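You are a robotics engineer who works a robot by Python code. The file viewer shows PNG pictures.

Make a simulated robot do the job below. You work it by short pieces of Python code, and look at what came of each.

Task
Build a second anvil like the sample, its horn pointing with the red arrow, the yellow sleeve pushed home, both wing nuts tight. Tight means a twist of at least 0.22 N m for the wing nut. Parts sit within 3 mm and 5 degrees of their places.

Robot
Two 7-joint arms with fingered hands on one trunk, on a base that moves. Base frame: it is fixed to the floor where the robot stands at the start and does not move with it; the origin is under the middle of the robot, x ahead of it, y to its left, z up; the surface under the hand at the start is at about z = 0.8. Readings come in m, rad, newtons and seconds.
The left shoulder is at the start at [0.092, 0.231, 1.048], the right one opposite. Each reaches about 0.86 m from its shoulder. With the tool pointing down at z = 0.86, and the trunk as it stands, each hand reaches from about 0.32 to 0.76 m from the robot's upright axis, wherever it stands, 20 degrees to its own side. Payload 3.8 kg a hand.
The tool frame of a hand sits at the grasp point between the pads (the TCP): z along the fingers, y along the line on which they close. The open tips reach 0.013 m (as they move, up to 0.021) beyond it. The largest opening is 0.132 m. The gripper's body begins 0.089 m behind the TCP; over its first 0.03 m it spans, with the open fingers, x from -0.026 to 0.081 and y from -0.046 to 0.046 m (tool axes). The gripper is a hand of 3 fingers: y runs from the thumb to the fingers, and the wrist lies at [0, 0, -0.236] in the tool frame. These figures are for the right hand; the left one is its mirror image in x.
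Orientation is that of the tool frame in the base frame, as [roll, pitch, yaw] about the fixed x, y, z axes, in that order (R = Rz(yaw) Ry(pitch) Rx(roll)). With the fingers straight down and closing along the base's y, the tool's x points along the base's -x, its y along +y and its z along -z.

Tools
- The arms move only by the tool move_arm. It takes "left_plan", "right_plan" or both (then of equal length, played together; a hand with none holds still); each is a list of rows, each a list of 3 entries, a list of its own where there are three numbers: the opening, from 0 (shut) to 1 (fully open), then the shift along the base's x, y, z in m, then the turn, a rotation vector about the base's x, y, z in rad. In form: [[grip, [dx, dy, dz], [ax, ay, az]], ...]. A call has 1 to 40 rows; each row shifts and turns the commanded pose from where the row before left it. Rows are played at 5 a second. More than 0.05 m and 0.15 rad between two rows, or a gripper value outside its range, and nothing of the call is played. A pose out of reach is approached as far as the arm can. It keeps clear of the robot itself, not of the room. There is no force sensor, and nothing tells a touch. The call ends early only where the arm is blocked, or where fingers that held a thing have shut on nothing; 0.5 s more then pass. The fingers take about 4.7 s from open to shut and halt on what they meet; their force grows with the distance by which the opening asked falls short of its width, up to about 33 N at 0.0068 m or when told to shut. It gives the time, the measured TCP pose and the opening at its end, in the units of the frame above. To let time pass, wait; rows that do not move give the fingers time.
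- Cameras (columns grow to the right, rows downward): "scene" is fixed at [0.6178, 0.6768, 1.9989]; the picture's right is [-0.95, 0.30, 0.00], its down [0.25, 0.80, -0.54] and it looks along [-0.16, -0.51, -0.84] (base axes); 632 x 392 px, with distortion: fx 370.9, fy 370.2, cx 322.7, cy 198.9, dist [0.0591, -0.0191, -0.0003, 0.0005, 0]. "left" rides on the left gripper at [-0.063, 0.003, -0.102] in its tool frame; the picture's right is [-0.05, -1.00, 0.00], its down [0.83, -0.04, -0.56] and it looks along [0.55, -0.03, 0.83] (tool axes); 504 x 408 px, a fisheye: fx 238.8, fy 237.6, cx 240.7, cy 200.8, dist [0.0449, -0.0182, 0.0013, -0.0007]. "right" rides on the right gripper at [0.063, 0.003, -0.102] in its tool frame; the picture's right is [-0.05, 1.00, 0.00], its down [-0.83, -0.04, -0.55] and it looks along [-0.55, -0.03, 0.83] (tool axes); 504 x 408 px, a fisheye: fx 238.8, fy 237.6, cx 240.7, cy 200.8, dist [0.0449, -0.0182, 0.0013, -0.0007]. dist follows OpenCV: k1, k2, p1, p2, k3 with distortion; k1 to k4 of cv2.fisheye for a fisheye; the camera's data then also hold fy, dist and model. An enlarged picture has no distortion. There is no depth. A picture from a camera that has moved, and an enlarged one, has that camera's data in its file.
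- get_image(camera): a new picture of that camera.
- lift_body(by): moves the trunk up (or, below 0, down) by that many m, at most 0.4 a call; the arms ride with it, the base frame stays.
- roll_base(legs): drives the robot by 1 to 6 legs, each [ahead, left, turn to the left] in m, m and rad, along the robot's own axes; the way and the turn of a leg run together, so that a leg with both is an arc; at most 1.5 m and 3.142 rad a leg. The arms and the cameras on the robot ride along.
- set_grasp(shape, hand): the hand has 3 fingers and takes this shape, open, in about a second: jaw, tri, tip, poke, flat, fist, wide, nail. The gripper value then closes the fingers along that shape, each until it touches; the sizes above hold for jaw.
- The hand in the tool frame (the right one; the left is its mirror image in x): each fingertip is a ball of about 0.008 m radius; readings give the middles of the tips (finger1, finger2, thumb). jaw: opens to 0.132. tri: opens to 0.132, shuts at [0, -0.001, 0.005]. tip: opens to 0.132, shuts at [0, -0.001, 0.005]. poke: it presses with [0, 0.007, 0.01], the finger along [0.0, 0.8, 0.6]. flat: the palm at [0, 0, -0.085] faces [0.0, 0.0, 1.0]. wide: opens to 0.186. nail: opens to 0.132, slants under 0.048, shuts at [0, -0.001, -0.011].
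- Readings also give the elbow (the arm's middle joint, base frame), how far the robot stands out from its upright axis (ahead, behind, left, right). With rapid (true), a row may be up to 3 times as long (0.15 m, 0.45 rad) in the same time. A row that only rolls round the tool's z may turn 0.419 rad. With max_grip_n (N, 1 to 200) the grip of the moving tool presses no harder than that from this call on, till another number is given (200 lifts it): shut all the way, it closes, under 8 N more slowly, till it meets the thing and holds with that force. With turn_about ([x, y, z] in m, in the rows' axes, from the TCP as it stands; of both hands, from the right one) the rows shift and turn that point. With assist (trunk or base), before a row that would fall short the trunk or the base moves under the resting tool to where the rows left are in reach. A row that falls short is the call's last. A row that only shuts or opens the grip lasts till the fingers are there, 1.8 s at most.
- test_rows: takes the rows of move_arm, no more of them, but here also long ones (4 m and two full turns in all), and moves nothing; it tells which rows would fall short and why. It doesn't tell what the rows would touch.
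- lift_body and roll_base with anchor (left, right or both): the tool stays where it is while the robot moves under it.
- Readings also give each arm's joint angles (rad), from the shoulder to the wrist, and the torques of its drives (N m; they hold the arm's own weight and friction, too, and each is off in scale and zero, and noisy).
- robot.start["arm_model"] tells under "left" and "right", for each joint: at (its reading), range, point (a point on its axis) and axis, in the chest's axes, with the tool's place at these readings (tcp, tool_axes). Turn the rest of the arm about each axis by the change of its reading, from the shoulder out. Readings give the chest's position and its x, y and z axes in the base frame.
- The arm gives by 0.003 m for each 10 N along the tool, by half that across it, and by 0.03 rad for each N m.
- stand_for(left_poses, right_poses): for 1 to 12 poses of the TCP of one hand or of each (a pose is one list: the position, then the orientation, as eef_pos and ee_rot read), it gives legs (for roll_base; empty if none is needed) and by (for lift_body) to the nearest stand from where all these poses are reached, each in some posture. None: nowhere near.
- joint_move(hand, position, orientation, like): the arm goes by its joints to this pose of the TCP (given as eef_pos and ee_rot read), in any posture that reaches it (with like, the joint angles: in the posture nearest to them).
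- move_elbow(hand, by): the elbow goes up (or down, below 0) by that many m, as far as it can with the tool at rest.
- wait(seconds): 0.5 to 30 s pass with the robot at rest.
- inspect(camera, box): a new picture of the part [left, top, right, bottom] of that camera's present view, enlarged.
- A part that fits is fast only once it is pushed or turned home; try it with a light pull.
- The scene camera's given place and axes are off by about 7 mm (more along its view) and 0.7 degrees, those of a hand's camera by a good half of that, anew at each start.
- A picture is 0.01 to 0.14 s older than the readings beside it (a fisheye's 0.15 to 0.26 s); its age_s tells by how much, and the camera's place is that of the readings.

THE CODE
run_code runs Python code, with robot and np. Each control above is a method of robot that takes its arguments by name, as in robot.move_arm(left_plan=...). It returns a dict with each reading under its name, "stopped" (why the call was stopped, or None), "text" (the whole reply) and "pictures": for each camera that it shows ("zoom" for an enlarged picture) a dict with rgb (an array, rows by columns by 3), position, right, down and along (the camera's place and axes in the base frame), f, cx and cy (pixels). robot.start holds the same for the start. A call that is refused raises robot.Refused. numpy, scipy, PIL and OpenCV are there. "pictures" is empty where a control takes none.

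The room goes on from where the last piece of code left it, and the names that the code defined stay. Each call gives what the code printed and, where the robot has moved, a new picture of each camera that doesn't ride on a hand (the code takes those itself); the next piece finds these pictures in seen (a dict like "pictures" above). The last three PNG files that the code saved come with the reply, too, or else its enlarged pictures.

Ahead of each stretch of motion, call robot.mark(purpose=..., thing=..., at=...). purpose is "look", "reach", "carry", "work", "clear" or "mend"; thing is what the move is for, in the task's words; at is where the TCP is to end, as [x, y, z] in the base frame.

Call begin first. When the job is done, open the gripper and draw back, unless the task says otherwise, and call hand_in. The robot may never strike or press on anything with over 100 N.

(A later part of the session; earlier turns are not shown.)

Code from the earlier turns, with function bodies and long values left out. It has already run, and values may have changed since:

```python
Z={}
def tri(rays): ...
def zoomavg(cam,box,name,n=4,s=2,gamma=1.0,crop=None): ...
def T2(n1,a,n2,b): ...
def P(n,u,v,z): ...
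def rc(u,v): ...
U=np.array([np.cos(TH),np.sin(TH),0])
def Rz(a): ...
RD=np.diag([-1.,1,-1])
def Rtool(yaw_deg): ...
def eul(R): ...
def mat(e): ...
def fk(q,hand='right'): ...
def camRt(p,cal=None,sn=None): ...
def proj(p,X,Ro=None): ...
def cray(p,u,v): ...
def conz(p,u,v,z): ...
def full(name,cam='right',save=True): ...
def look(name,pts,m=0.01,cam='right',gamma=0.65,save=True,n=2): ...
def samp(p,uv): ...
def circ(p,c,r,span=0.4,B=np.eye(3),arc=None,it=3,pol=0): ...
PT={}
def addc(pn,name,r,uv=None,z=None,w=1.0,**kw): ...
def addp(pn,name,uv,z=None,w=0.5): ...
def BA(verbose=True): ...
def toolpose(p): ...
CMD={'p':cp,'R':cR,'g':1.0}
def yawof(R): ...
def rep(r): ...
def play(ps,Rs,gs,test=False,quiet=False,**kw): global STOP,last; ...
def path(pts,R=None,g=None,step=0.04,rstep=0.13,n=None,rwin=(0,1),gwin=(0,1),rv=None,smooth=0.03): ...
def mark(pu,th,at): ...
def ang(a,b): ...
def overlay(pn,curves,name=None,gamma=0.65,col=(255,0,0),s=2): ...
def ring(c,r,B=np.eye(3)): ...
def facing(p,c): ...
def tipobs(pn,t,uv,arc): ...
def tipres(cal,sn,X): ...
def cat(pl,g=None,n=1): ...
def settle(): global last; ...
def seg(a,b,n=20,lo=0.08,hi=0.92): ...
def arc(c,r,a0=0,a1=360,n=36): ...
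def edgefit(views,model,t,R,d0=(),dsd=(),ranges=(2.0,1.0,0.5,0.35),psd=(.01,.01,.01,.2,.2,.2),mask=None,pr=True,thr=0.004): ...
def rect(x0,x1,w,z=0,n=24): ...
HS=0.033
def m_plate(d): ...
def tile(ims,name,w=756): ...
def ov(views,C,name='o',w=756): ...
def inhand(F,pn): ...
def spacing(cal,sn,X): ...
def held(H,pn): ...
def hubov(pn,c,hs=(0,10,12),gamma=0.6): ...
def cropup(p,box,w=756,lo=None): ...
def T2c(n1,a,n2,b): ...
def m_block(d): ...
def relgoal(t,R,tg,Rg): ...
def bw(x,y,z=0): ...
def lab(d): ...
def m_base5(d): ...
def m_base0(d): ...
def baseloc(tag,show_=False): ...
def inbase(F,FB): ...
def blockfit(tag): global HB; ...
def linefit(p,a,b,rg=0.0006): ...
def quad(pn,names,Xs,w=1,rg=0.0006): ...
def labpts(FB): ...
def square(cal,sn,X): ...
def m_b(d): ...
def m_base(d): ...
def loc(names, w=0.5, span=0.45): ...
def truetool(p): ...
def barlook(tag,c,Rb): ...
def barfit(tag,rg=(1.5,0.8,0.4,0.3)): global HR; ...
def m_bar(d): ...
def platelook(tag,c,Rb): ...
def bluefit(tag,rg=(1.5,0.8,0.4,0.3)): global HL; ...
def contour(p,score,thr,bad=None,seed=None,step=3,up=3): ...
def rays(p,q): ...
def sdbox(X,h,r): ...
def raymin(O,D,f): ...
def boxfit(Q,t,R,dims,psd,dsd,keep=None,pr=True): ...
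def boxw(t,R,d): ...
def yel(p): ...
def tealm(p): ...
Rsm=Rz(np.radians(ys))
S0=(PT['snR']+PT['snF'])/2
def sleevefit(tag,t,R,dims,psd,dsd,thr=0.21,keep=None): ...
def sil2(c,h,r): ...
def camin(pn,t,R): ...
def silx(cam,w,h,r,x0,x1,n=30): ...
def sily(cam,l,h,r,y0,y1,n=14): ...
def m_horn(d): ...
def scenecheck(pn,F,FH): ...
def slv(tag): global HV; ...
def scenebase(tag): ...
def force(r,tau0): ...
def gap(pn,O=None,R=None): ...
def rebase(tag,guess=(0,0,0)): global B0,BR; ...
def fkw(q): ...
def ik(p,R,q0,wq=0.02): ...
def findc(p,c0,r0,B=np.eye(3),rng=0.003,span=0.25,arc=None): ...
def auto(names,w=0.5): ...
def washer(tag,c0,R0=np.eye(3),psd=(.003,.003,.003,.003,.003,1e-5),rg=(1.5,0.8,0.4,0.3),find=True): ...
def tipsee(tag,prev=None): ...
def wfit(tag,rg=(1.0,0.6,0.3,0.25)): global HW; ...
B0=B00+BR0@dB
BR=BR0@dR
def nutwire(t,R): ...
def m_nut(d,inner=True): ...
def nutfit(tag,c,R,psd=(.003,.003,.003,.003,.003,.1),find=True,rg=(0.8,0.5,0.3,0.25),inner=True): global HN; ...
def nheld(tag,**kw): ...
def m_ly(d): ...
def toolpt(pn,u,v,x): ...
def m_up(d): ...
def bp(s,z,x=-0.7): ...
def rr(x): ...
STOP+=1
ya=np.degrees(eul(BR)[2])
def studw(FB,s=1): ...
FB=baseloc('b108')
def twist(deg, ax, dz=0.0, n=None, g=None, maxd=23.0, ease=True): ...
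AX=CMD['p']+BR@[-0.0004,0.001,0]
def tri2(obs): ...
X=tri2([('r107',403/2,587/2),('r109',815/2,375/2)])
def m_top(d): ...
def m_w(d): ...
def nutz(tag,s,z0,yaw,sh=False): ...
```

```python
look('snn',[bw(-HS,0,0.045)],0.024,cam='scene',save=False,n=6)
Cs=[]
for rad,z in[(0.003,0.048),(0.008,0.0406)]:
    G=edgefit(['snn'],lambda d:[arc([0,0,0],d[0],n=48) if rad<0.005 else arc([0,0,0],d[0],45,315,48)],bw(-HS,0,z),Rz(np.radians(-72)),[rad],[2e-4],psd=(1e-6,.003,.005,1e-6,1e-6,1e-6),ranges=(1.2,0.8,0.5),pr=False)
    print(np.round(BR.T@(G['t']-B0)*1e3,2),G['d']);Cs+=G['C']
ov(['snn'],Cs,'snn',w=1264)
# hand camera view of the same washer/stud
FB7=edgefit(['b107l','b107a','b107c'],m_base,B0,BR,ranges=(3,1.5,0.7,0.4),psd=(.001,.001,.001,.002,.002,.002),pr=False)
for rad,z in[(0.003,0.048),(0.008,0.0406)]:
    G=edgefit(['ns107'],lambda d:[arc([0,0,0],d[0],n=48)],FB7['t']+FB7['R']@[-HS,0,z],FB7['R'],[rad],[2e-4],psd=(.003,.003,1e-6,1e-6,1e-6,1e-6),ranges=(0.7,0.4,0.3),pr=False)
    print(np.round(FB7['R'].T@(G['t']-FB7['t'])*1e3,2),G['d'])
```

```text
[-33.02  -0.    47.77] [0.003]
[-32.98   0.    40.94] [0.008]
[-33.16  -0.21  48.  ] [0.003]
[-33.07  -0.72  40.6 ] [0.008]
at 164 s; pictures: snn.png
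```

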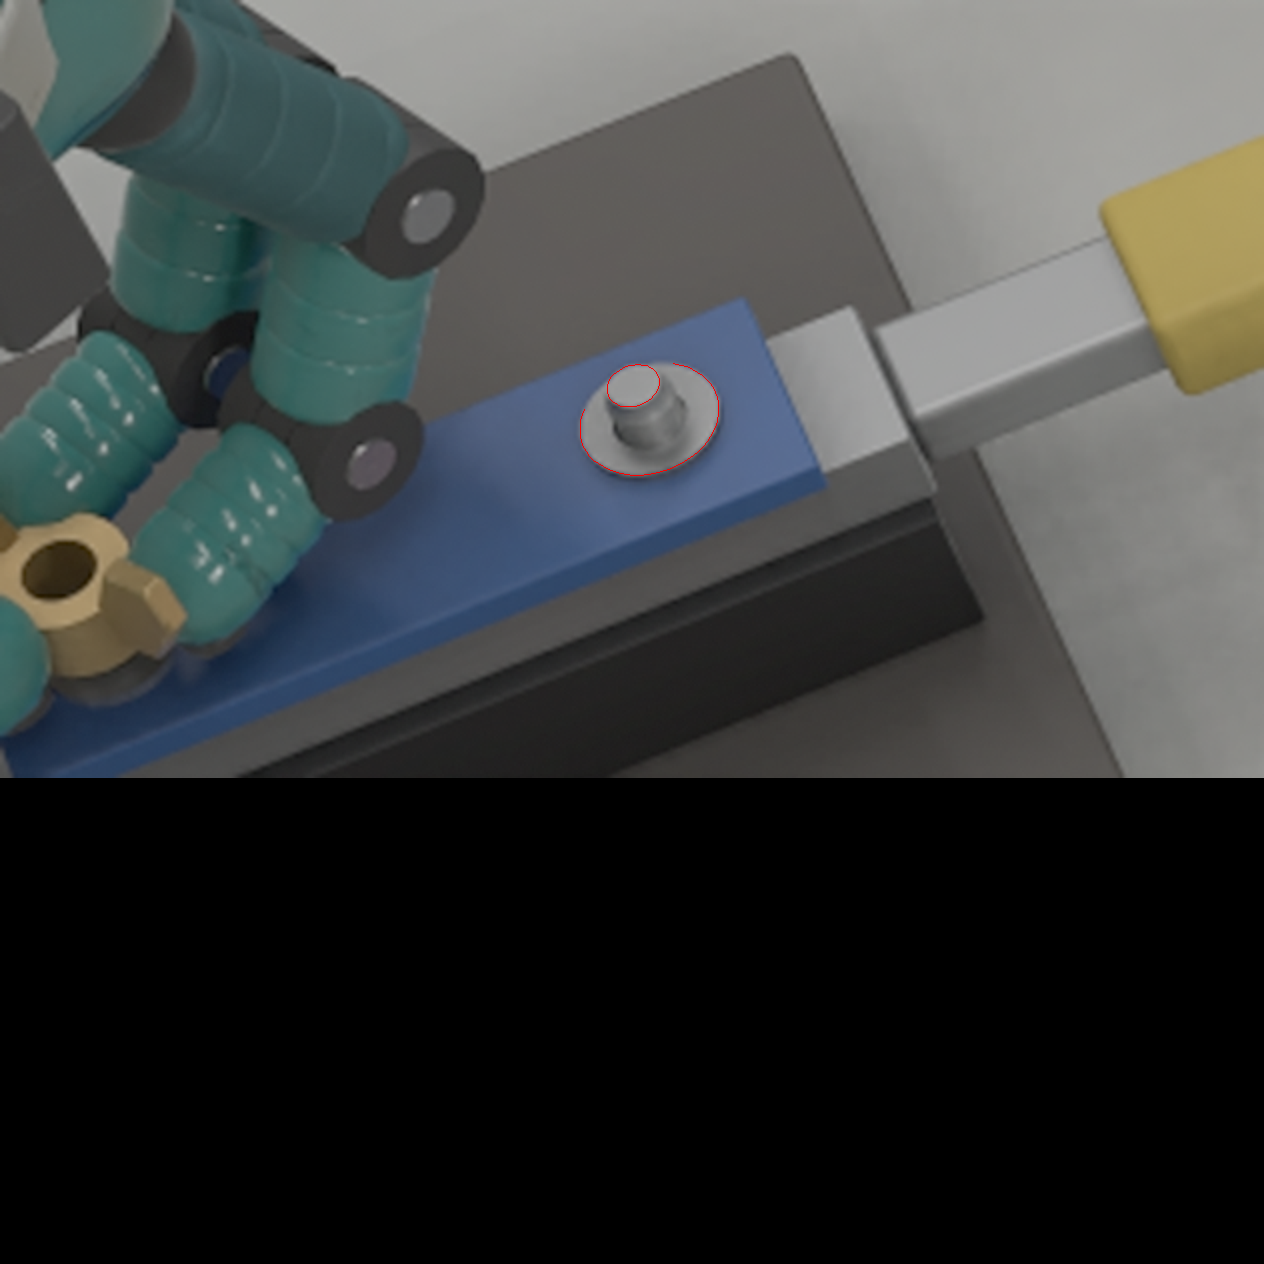

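```python
def join(*pls): return np.vstack([p[0] for p in pls]),sum([list(p[1]) for p in pls],[]),np.concatenate([p[2] for p in pls])
class At:
    def __init__(s,pl): s.pl=pl
    def __enter__(s): s.old=dict(CMD);CMD.update(p=s.pl[0][-1].copy(),R=s.pl[1][-1],g=float(s.pl[2][-1]))
    def __exit__(s,*a): CMD.update(s.old)
def grip(g): return np.array([CMD['p']]),[CMD['R']],np.array([g])
def spinp(s,ang,ztop,rad=0.0185):
    a=np.radians(ang);return bw(s*HS,0.0286,ztop+0.005+0.004)+rad*np.array([np.cos(a),np.sin(a),0])+SOF
SOF=np.zeros(3)
mark('clear','wing nut',AX+[0,0,0.045])
pl=grip(0.13)
with At(pl): pl=join(pl,path([CMD['p']+[0,0,0.030]],n=3))
with At(pl): pl=join(pl,twist(244,CMD['p'],0.016))
play(*pl)
tg=spinp(1,26,0.0562)
mark('reach','wing nut',tg)
r=robot.set_grasp(shape='jaw',hand='right');CMD['g']=1.0;last=r;STOP+=1
play(*cat(path([tg+[0,0,0.02],tg],R=Rtool(ya),g=0.3,n=18,gwin=(0,0.01),smooth=0.012),n=1))
def nuth(tag,s,z0,yaw,sh=True):
    global FB
    FB=baseloc('b'+tag);pn='nh'+tag;c=FB['t']+FB['R']@[s*HS-0.0001,0,z0];R=Rz(np.radians(yaw))
    look(pn,[c+R@[k*0.018,0,0.008] for k in(-1,1)],0.008,save=False,n=3)
    G=edgefit([pn],lambda d:[arc([0,0,0],0.00427,n=48)],c,FB['R'],psd=(1e-6,.003,.005,1e-6,1e-6,1e-6),ranges=(1.2,0.8,0.4,0.3),pr=False)
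    print('nut top (hand)',np.round(FB['R'].T@(G['t']-FB['t'])*1e3,2));H=inhand(G,pn)
    if sh: ov([pn],nutwire(G['t'],R),'o',w=900)
    return G,RD@H[0]
G,h=nuth('111',1,0.0561,136);print('expected',BR.T@(bw(HS,0,0.0562)-CMD['p'])*1e3)
G=nutz('111',1,0.056,-224,True)
```

```text
t 168.1 stopped None | pos [ 0.9024 -0.2037  0.9025] err mm [-1.2 -0.5  0. ] rot err mrad [ 1.  1. -1.] yaw 11.7 w 0.0164
   q [2.194, 2.199, -1.696, 1.292, 1.777, -1.655, -1.466] tau [1.18, 0.76, 7.31, -1.19, -0.1, -0.1, 0.0] tips [[0.0127, 0.0158, -0.0111], [-0.0118, 0.0157, -0.0106], [-0.0006, -0.0183, -0.0115]]
t 173.0 stopped None | pos [ 0.9137 -0.1692  0.8807] err mm [-0.2 -0.4  0.5] rot err mrad [ 1.  1. -2.] yaw 11.6 w 0.0399
   q [2.162, 2.138, -1.74, 1.323, 1.817, -1.571, -1.393] tau [2.54, 1.58, 6.88, -0.85, -0.02, 0.07, 0.03] tips [[0.0116, 0.0275, 0.0043], [-0.011, 0.0284, 0.0049], [-0.0003, -0.029, 0.0046]]
fit t [ 0.8706 -0.2115  0.8143] rpy deg [-0.03  0.03 11.7 ] dims [] n 103 med 0.020 mm sd [0.03 0.02 0.05 0.7  1.09 0.69]
nut top (hand) [32.9   0.06 56.32]
in hand t mm [-18.03 -32.88  -9.17] rpy [ 0.05 -0.12  0.05]
expected [-17.928  -33.1646  -9.    ]
nut top (scene) [33.02  0.   55.81]
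at 173 s; pictures: scene, o.png, sn111.png
```

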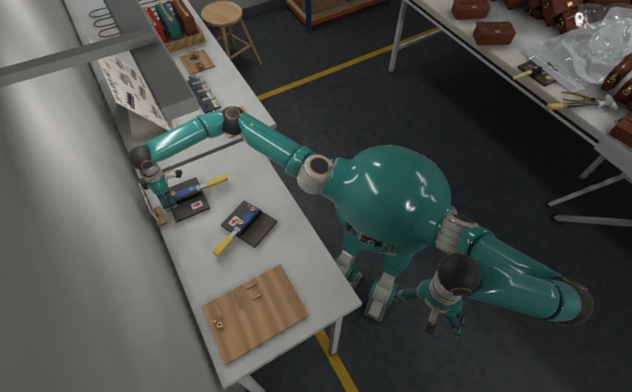

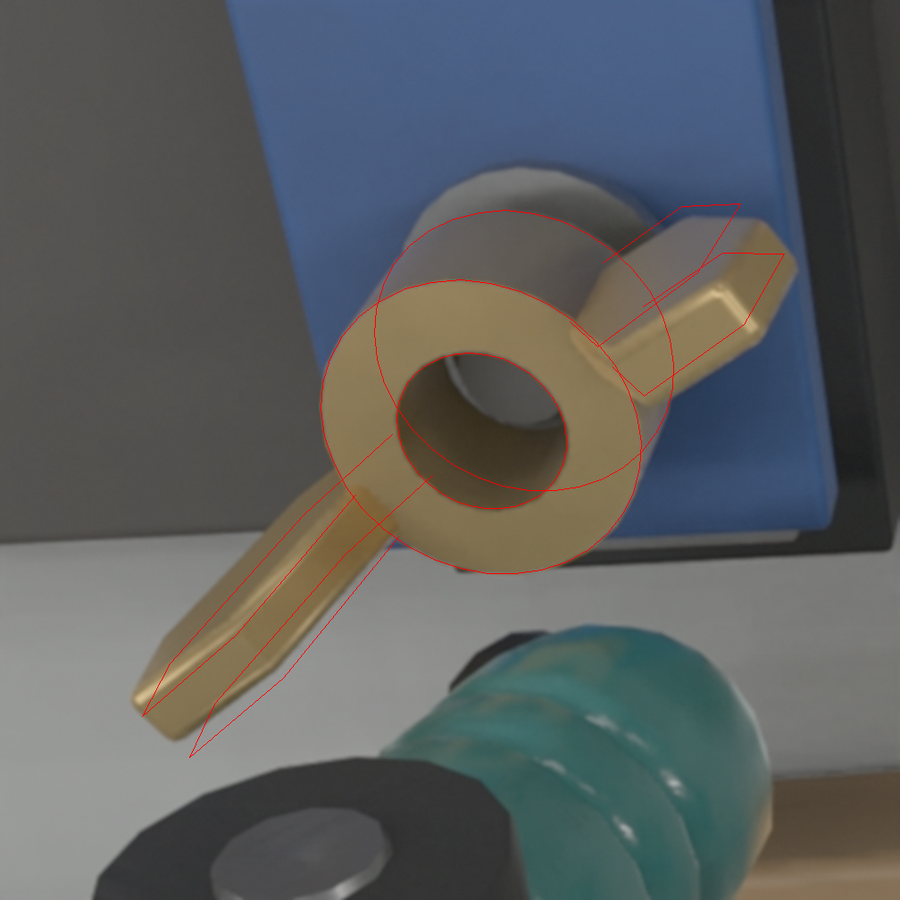

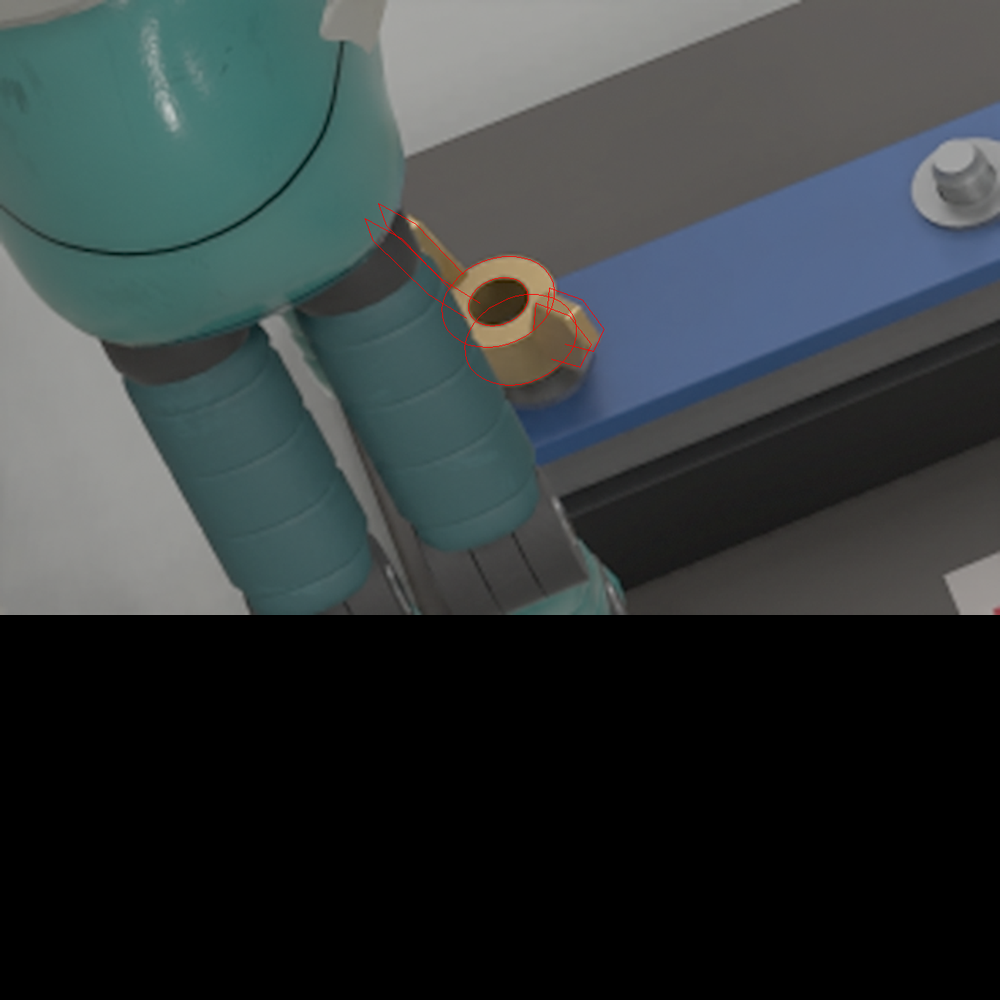

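```python
def spin(s,a0,deg,z0,per=22.5):
    for N in range(1,41):
        i=np.arange(N);w=np.minimum(1,np.minimum((i+1)/1.6,(N-i)/1.6));f=np.cumsum(w)/w.sum()
        if np.diff(np.r_[0,f]).max()*deg<=per:break
    return np.array([spinp(s,a0-deg*x,z0-0.00125*deg*x/360) for x in f]),[CMD['R']]*N,np.full(N,CMD['g'])
mark('work','wing nut',spinp(1,26,0.0512))
tau0=np.array(last['right_joint torques'])
play(*cat(spin(1,26,360,0.0562),n=1));force(last,tau0)
G,h=nuth('112',1,0.0552,-7);print('expected',BR.T@(bw(HS,0,0.0552)-CMD['p'])*1e3)
G=nutz('112',1,0.0547,-7,True)
```

```text
t 177.0 stopped None | pos [ 0.9137 -0.1689  0.8791] err mm [-0.2 -0.1  0.2] rot err mrad [-1.  1. -2.] yaw 11.6 w 0.0385
   q [2.182, 2.142, -1.758, 1.33, 1.812, -1.569, -1.389] tau [2.01, 1.66, 6.34, -1.5, -0.82, 0.09, 0.0] tips [[0.0116, 0.0275, 0.0043], [-0.011, 0.0284, 0.0049], [-0.0004, -0.0277, 0.0042]]
push N (base axes) [ 0.9 -3.1 -0.9]
fit t [ 0.8711 -0.2102  0.8155] rpy deg [-0.04 -0.19 11.64] dims [] n 103 med 0.026 mm sd [0.03 0.02 0.05 0.69 1.09 0.7 ]
nut top (hand) [32.9   0.12 55.4 ]
in hand t mm [-17.73 -33.52  -8.43] rpy [ 0.03 -0.06 -0.01]
expected [-17.928  -33.1646  -8.75  ]
nut top (scene) [32.96 -0.   54.68]
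at 178 s; pictures: scene, o.png, sn112.png
```

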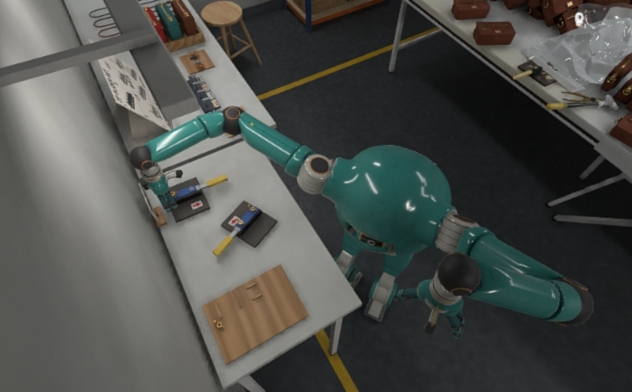

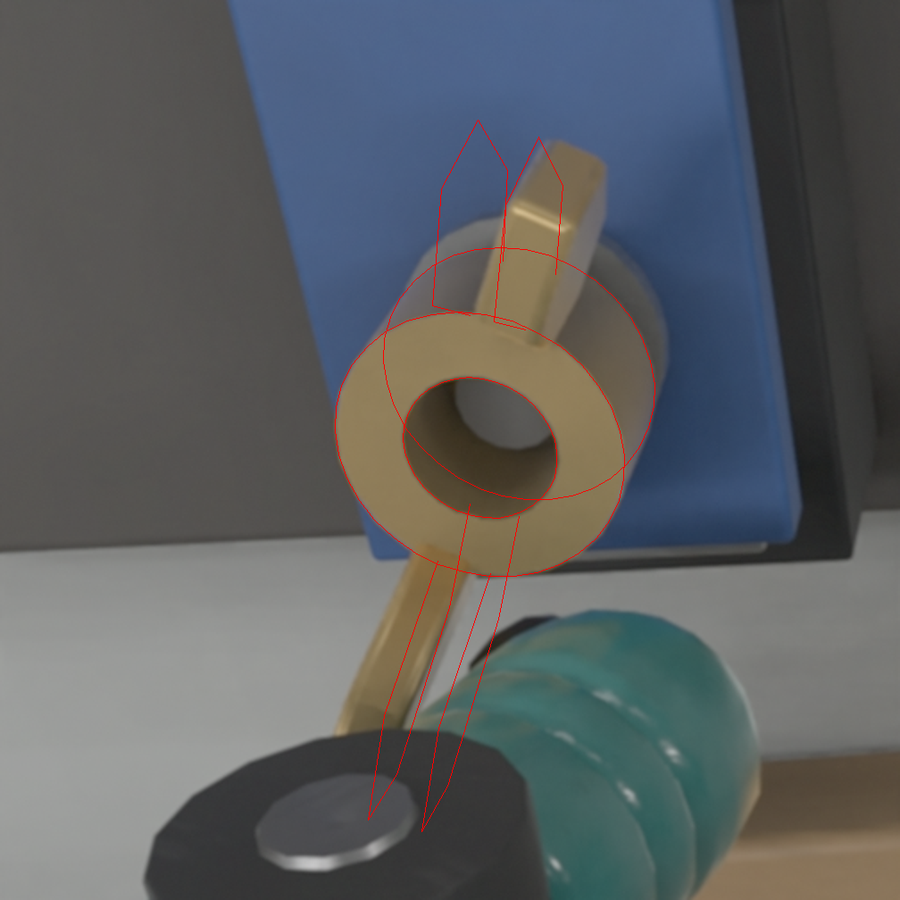

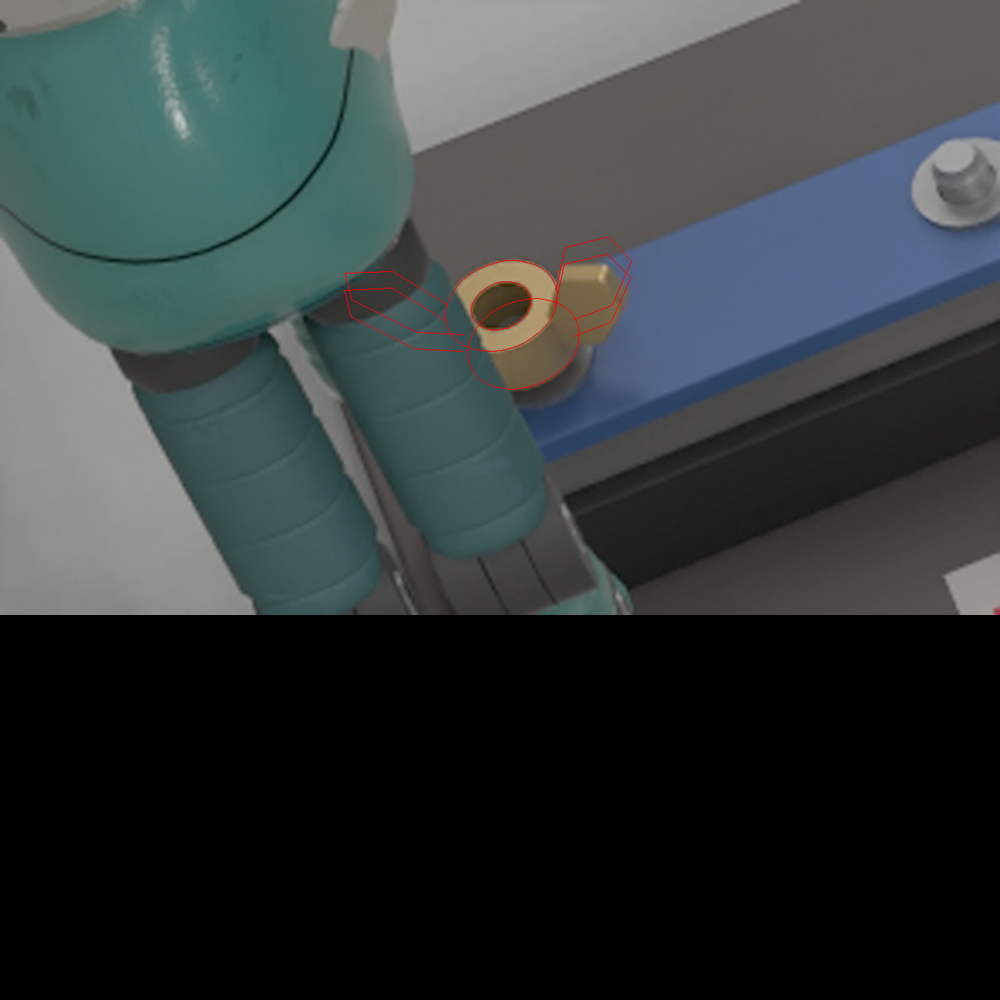

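```python
play(*spin(1,26,720,0.05495),quiet=True)
G=nutz('113',1,0.0522,-21)
zt=(BR.T@(G['t']-B0))[2]
if not last['stopped'] and abs(zt-0.0522)<0.0003:
    play(*cat(spin(1,26,360,0.05245),n=1));force(last,tau0)
    G,h=nuth('114',1,0.0515,-21)
    G=nutz('114',1,0.051,-21,True)
```

```text
nut top (scene) [32.97 -0.   52.17]
t 188.9 stopped None | pos [ 0.9141 -0.1691  0.8741] err mm [ 0.2 -0.3 -1.1] rot err mrad [-1.  1. -2.] yaw 11.6 w 0.0401
   q [2.157, 2.14, -1.751, 1.332, 1.822, -1.552, -1.389] tau [1.32, 1.81, 6.22, -1.93, -0.82, 0.01, -0.03] tips [[0.0116, 0.0275, 0.0043], [-0.011, 0.0284, 0.0049], [0.0001, -0.0294, 0.0045]]
push N (base axes) [ 0.5 -3.3 -1.3]
fit t [ 0.8707 -0.212   0.8154] rpy deg [-0.   -0.03 11.64] dims [] n 103 med 0.020 mm sd [0.04 0.02 0.05 0.67 1.07 0.71]
nut top (hand) [32.9  -0.05 50.88]
in hand t mm [-17.64 -33.81  -8.1 ] rpy [ 0.2  -0.06 -0.01]
nut top (scene) [32.97 -0.   50.88]
at 189 s; pictures: scene, o.png, sn114.png
```

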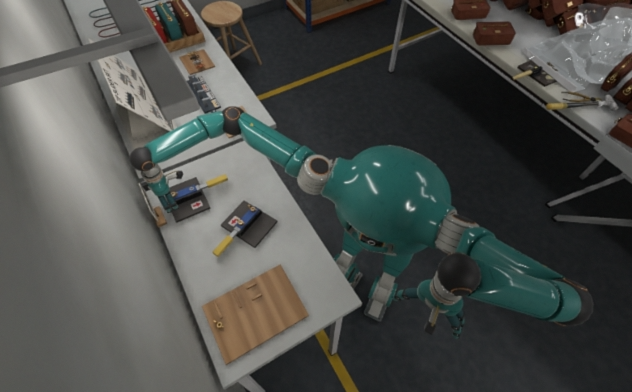

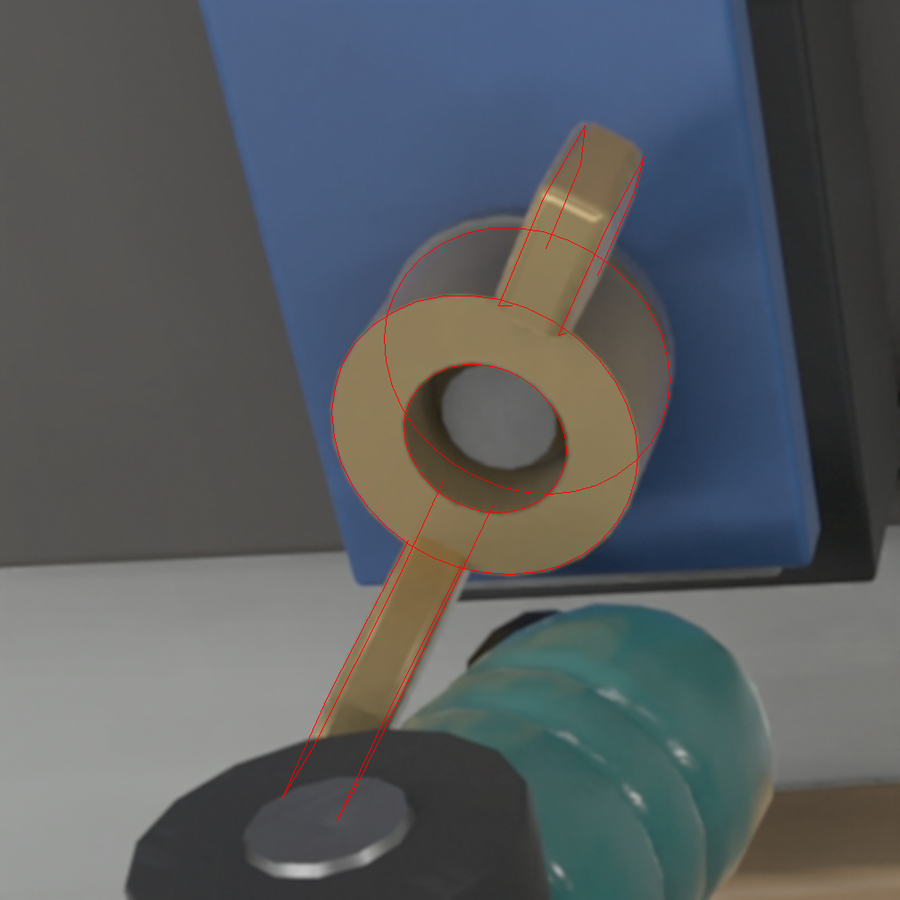

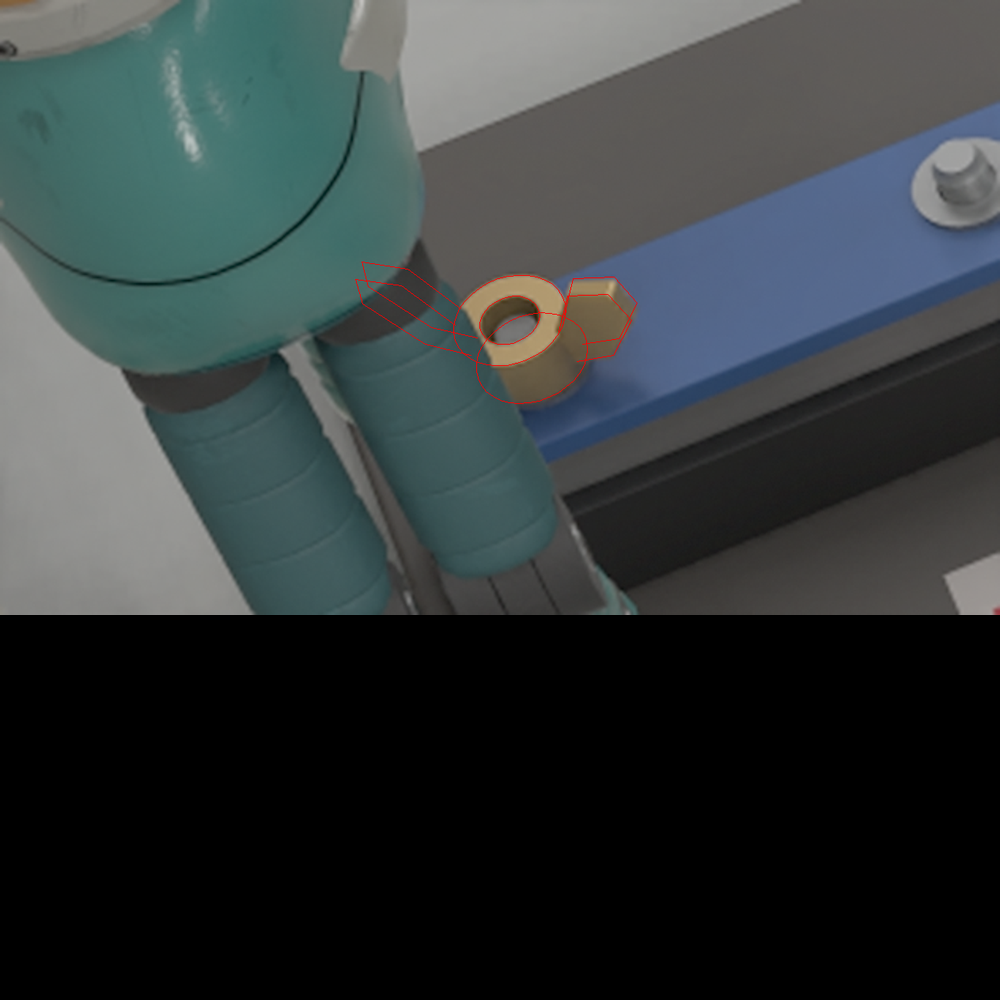

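```python
print({k:np.round(v,4) for k,v in PT.items()}); print(S0,np.degrees(eul(Rsm)))
look('sa',[S0+[0,0,0.05]],0.045,cam='scene',n=6)
look('hz',[bw(HS,0,0.045)],0.010,n=6)
```

```text
{'bkF': array([0.682 , 0.3335, 0.8312]), 'bkN': array([0.6163, 0.3282, 0.8312]), 'barF': array([0.7766, 0.3091, 0.821 ]), 'barN': array([0.7136, 0.2895, 0.821 ]), 'blF': array([0.8212, 0.2437, 0.822 ]), 'blN': array([0.7579, 0.2251, 0.822 ]), 'n1': array([0.8208, 0.2928, 0.8186]), 'n2': array([0.7719, 0.3642, 0.8193]), 'w1': array([0.7191, 0.368 , 0.8108]), 'w2': array([0.8125, 0.3885, 0.8108]), 'snR': array([ 0.6405, -0.0589,  0.8663]), 'snF': array([ 0.6918, -0.0174,  0.8663]), 'stN': array([ 0.8344, -0.219 ,  0.8631]), 'stF': array([ 0.8991, -0.2058,  0.8631]), 'l1': array([ 0.8165, -0.187 ,  0.8152]), 'l2': array([ 0.8112, -0.1614,  0.8152]), 'l3': array([ 0.8486, -0.1537,  0.8152]), 'l4': array([ 0.8539, -0.1794,  0.8152]), 'sl1': array([ 0.7092, -0.0818,  0.8152]), 'sl2': array([ 0.7386, -0.0578,  0.8156]), 'sl3': array([ 0.7222, -0.0378,  0.8154]), 'm2': array([0.7241, 0.3225, 0.8193])}
[ 0.6663 -0.0382  0.8148] [ 0.      0.     39.0653]
at 189 s; pictures: sa.png, hz.png
```

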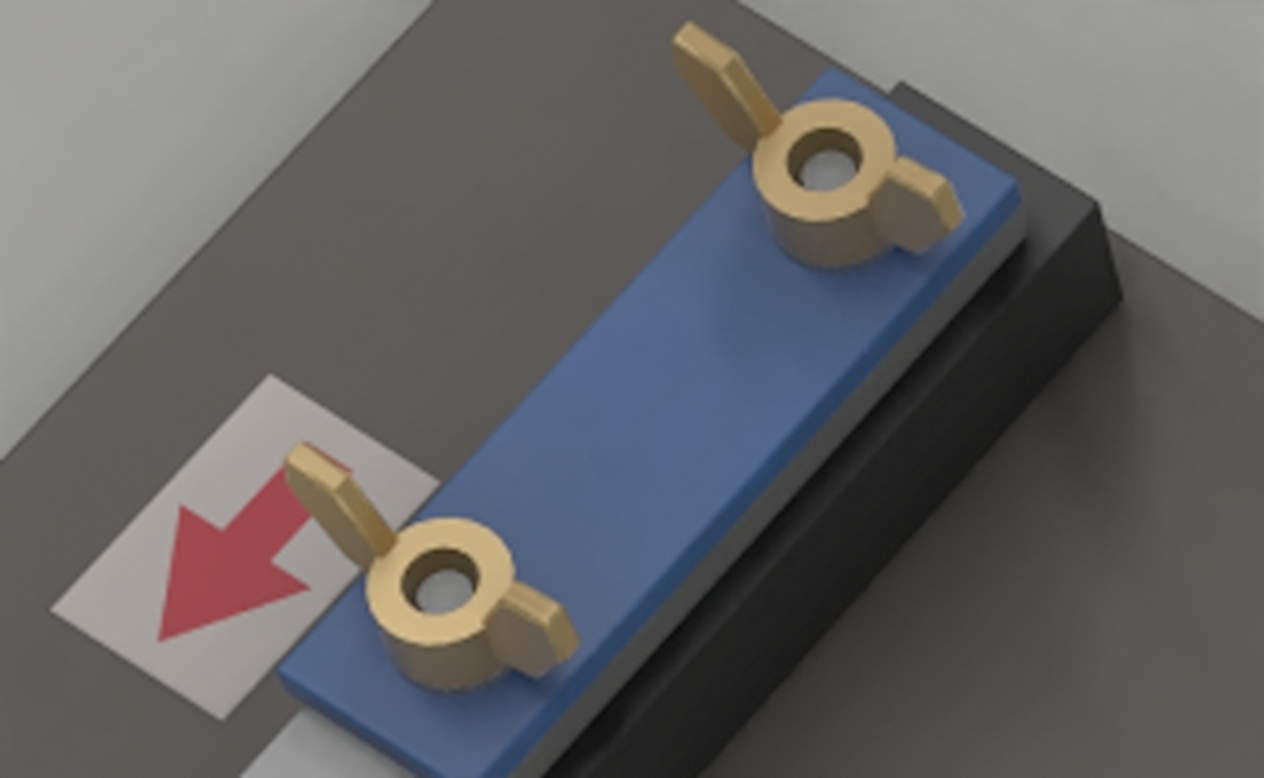

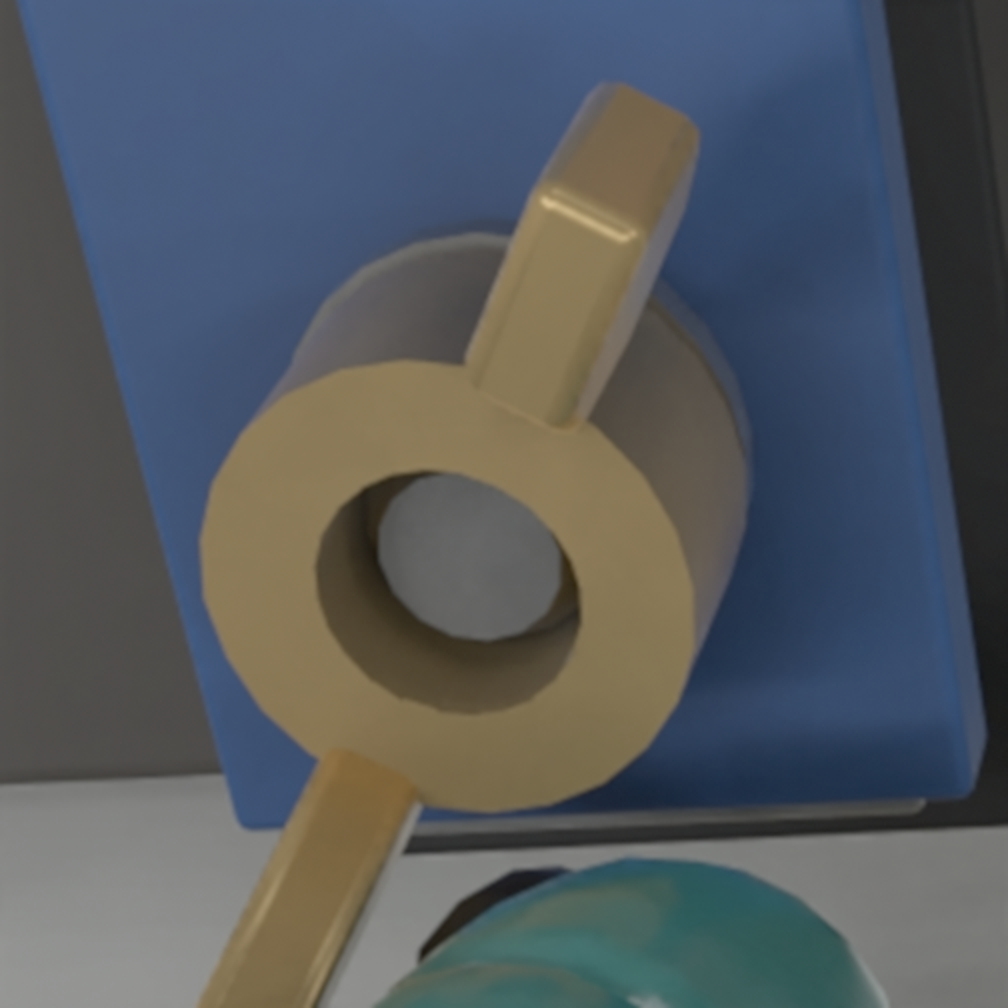

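```python
play(*spin(1,26,100,0.0512));force(last,tau0)
G,h=nuth('115',1,0.0506,-107)
```

```text
t 190.9 stopped None | pos [ 0.9021 -0.1944  0.8725] err mm [-0.3  0.3 -2.3] rot err mrad [ 1.  1. -1.] yaw 11.7 w 0.0415
   q [2.21, 2.204, -1.787, 1.346, 1.792, -1.571, -1.435] tau [0.77, 0.69, 6.94, -1.28, 0.02, -0.43, 0.09] tips [[0.0116, 0.0275, 0.0043], [-0.011, 0.0284, 0.0049], [0.0002, -0.0308, 0.004]]
push N (base axes) [-1.9 -0.1 -0. ]
fit t [ 0.8711 -0.2111  0.8149] rpy deg [ 0.04  0.03 11.71] dims [] n 104 med 0.018 mm sd [0.03 0.03 0.04 0.71 1.05 0.58]
nut top (hand) [32.9  -0.05 50.79]
in hand t mm [ -1.83 -10.33  -7.12] rpy [ 0.06 -0.03 -0.07]
at 191 s; pictures: scene, o.png
```

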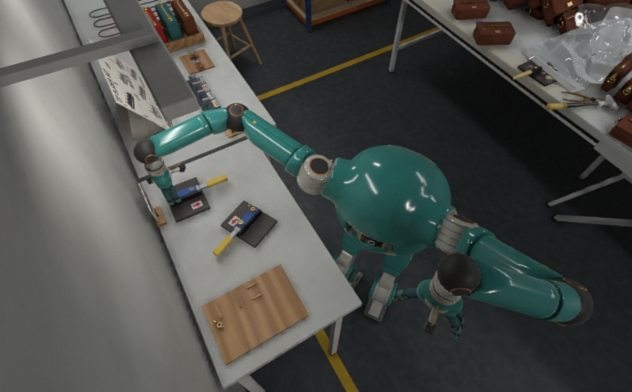

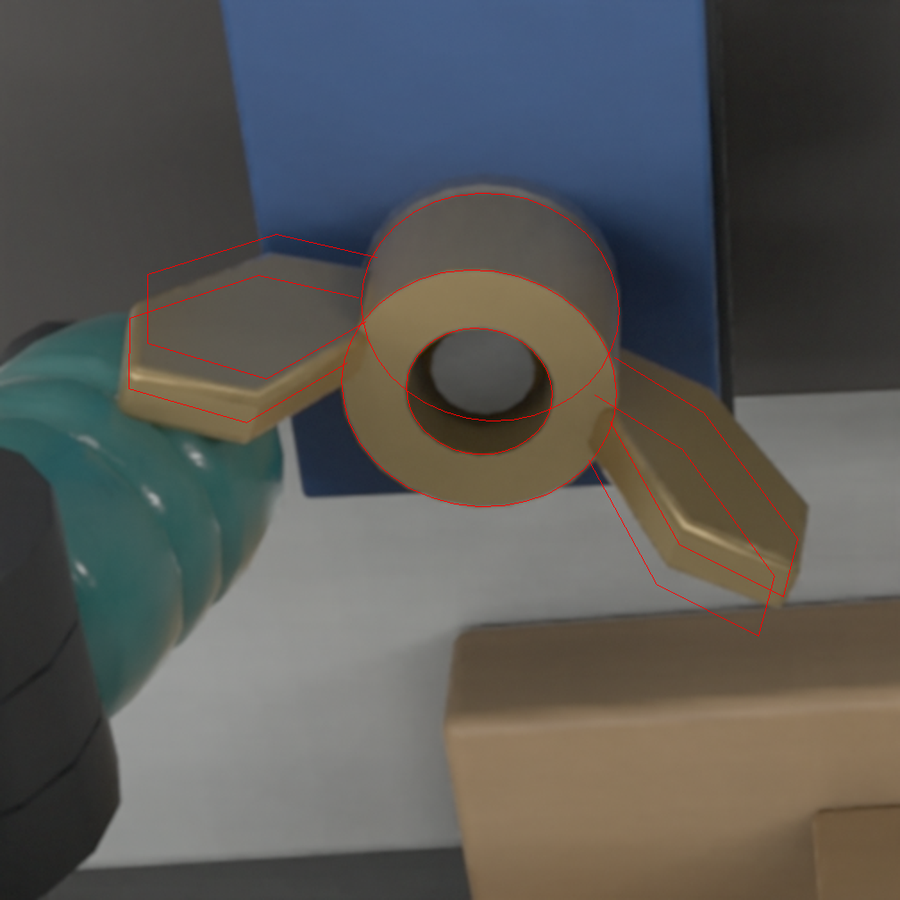

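```python
def wingyaw(pn,G,y0):
    best=None
    for d in np.arange(-12,12.1,1.0):
        R=Rz(np.radians(y0+d));p=Z[pn];X=np.vstack([seg([s*0.013,0,0.01],[s*0.018,0,0.011],6) for s in(-1,1)])
        sc=0
        for yy in(-.0012,0,.0012):
            I=samp(p,proj(p,(X+[0,yy,0])@R.T+G['t']));sc+=(I[...,0]-I[...,2]).mean()
        if best is None or sc>best[0]:best=(sc,y0+d)
    return best[1]
yw=wingyaw('nh115',G,79);print(yw);yw=79
AX=bw(HS,0,0.0545);tg=AX+Rz(np.radians(yw))@[0,-0.002,0]
mark('reach','wing nut',tg)
pl=path([CMD['p']+BR@[0.003,-0.006,0],tg+[0,0,0.003],tg],R=Rtool(yw),g=0.2,rstep=0.145,gwin=(0.7,0.75),smooth=0.004)
play(*cat(pl,n=1))
def nutin(tag,yaw,c0=(0,0.002,-0.004),sh=True):
    full('r'+tag,save=False);tp,tR=toolpose(Z['r'+tag]);c=tp+tR@RD@np.array(c0);R=Rz(np.radians(yaw));pn='ni'+tag
    p=look(pn,[c+R@[k*0.018,0,0.008] for k in(-1,1)],0.008,save=False,n=3)
    s,q,c,r,e=findc(p,c,0.00425,span=0.3)
    G=edgefit([pn],m_top,c,R,psd=(.003,.003,.003,1e-4,1e-4,1e-4),ranges=(0.6,0.4,0.3),pr=False);inhand(G,pn)
    y=wingyaw(pn,G,yaw);print('wing yaw',y,'lag',(y-yawof(CMD['R'])+90)%180-90)
    if sh: ov([pn],nutwire(G['t'],Rz(np.radians(y))),'o',w=900)
    return G,y
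G,y=nutin('116',yw)
```

```text
79.0
t 193.6 stopped None | pos [ 0.9035 -0.2067  0.8678] err mm [-1.6 -1.4 -1.7] rot err mrad [-0. -3. -2.] yaw 78.9 w 0.0272
   q [2.243, 2.213, -1.826, 1.321, 1.78, -1.56, -2.639] tau [0.77, -0.64, 7.4, -0.71, -0.1, 0.02, 0.05] tips [[0.0121, 0.021, 0.0051], [-0.0122, 0.0206, 0.0054], [0.0005, -0.021, 0.0036]]
in hand t mm [ 0.4   1.64 -1.74] rpy [0.21 0.07 0.1 ]
wing yaw 78.0 lag -1.0
at 194 s; pictures: scene, o.png
```

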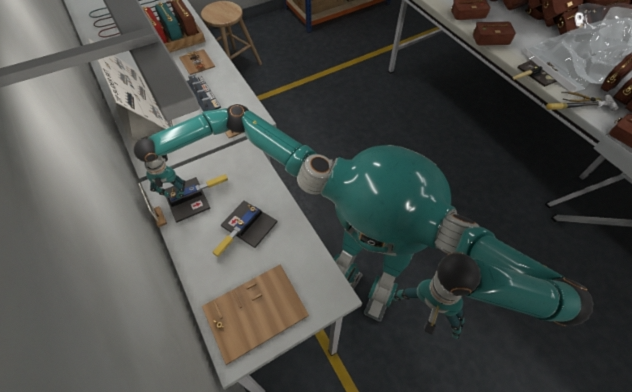

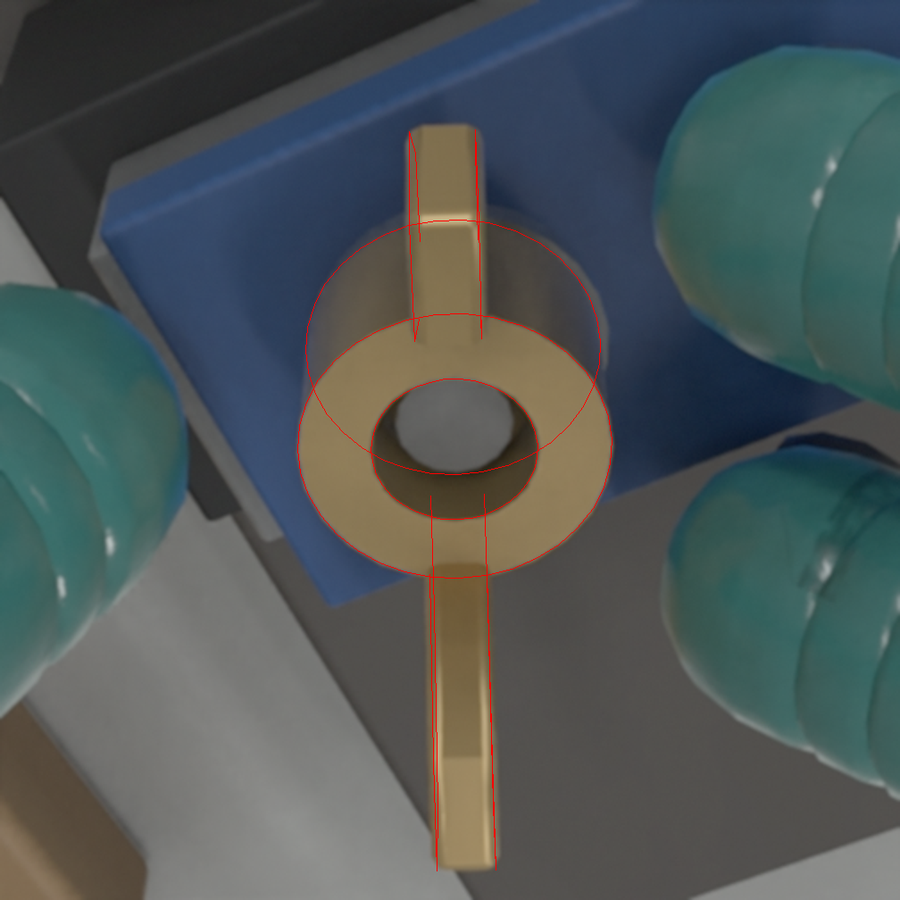

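```python
Rm_=Rz(np.radians(yw));tg=CMD['p']+Rm_@[0.0003,0,0.0006];AX=tg+Rm_@[0,0.0016,0]
mark('work','wing nut',AX)
pl=(np.array([tg]*3),[CMD['R']]*3,np.array([0.2,0,0]))
play(*pl,max_grip_n=25);tau0=np.array(last['right_joint torques'])
G,y=nutin('117',yw,sh=False)
play(*cat(twist(-45,AX,n=4),n=1))
G,y=nutin('118',yw-40)
```

```text
t 195.3 stopped None | pos [ 0.9051 -0.2054  0.8688] err mm [-0.  -0.4 -1.3] rot err mrad [-0. -3. -2.] yaw 78.9 w 0.006
   q [2.243, 2.21, -1.824, 1.319, 1.78, -1.562, -2.637] tau [1.62, -1.24, 7.27, -1.13, 0.09, -0.34, 0.01] tips [[0.0117, 0.0095, 0.006], [-0.0119, 0.009, 0.0049], [-0.0003, -0.0124, 0.0036]]
in hand t mm [-0.64  2.21 -2.04] rpy [0.21 0.11 0.11]
wing yaw 78.0 lag -1.0
t 196.6 stopped None | pos [ 0.9039 -0.2058  0.8676] err mm [-0.5  0.2 -2.5] rot err mrad [-1.  6. -3.] yaw 33.8 w 0.0048
   q [2.157, 2.203, -1.78, 1.312, 1.822, -1.545, -1.866] tau [2.02, 0.32, 6.75, -0.96, 0.09, -0.16, -0.02] tips [[0.0127, 0.0084, 0.0053], [-0.0117, 0.0092, 0.0052], [-0.0003, -0.0124, 0.0036]]
in hand t mm [-0.07  2.03 -1.84] rpy [-0.17 -0.05  5.02]
wing yaw 38.0 lag 4.0
at 197 s; pictures: scene, o.png
```

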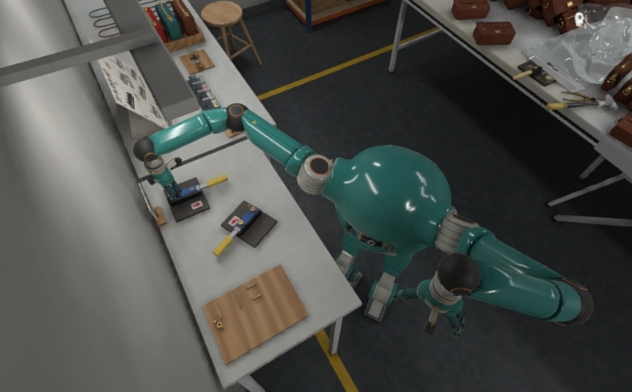

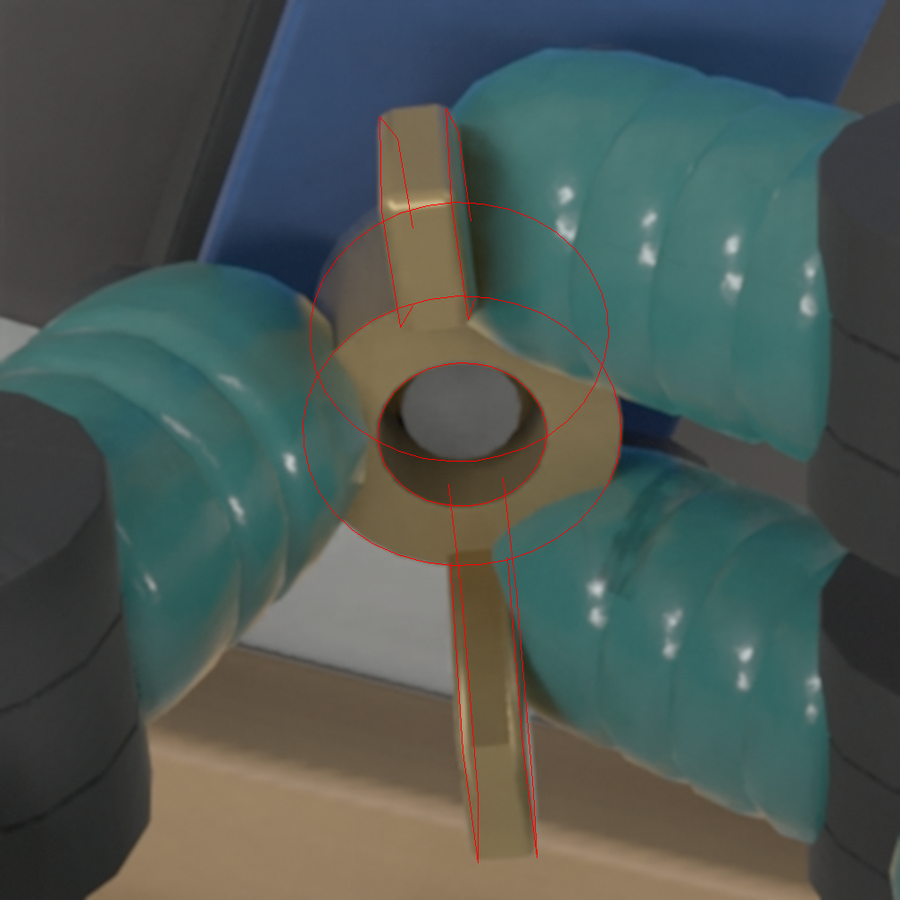

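```python
AX=AX+[0,0,0.0003]
for i in range(6):
    play(*twist(-25,AX,0.0003 if i==0 else 0,n=2,ease=False))
    G,y=nutin('119',yawof(CMD['R'])+8,c0=(0,0.002,-0.002))
    if last['stopped'] or abs(last['right_joint torques'][6]-0.055)>0.13 or (y-yawof(CMD['R']))>10: break
```

```text
t 197.5 stopped None | pos [ 0.9029 -0.2084  0.8683] err mm [-0.9 -2.1 -2.1] rot err mrad [-1.  4. -0.] yaw 9.0 w 0.0049
   q [2.157, 2.208, -1.778, 1.319, 1.82, -1.543, -1.428] tau [0.75, 0.58, 7.61, -0.78, -0.15, -0.04, 0.16] tips [[0.0127, 0.0084, 0.0053], [-0.0117, 0.0092, 0.0052], [-0.0003, -0.0124, 0.0036]]
in hand t mm [ 0.03  2.   -2.35] rpy [ 0.   -0.18  7.99]
wing yaw 12.999999999999993 lag 4.0
t 198.4 stopped None | pos [ 0.9021 -0.207   0.868 ] err mm [-1.  -0.8 -2.4] rot err mrad [2. 2. 1.] yaw -16.0 w 0.005
   q [2.154, 2.21, -1.778, 1.323, 1.824, -1.539, -0.991] tau [1.15, 0.84, 7.16, -1.56, -0.2, 0.5, 0.04] tips [[0.0127, 0.0084, 0.0053], [-0.0117, 0.0092, 0.0052], [0.0002, -0.011, 0.0034]]
in hand t mm [-0.01  2.16 -2.22] rpy [-0.04 -0.11  7.97]
wing yaw -12.000000000000004 lag 4.0
t 199.2 stopped None | pos [ 0.9018 -0.2052  0.8685] err mm [-0.7  0.7 -1.9] rot err mrad [-1.  4. -1.] yaw -41.1 w 0.0049
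   q [2.103, 2.21, -1.747, 1.335, 1.84, -1.527, -0.55] tau [1.09, 1.43, 7.81, -1.79, -0.37, 0.26, 0.12] tips [[0.0117, 0.0084, 0.0034], [-0.0117, 0.0092, 0.0052], [0.0002, -0.011, 0.0034]]
in hand t mm [ 0.26  1.88 -2.13] rpy [ 0.2  -0.05  7.94]
wing yaw -33.0 lag 8.0
t 199.9 stopped None | pos [ 0.9008 -0.2054  0.8677] err mm [-1.3 -0.  -2.7] rot err mrad [-2.  4.  4.] yaw -65.8 w 0.005
   q [2.112, 2.206, -1.754, 1.332, 1.84, -1.529, -0.117] tau [1.88, 1.75, 8.69, -3.08, -0.84, 0.93, 0.24] tips [[0.0116, 0.0071, 0.0038], [-0.0117, 0.0092, 0.0052], [0.0002, -0.0119, 0.0037]]
in hand t mm [ 0.37  1.75 -2.34] rpy [ 0.24 -0.08  7.74]
wing yaw -57.0 lag 9.0
at 200 s; pictures: scene, o.png
```

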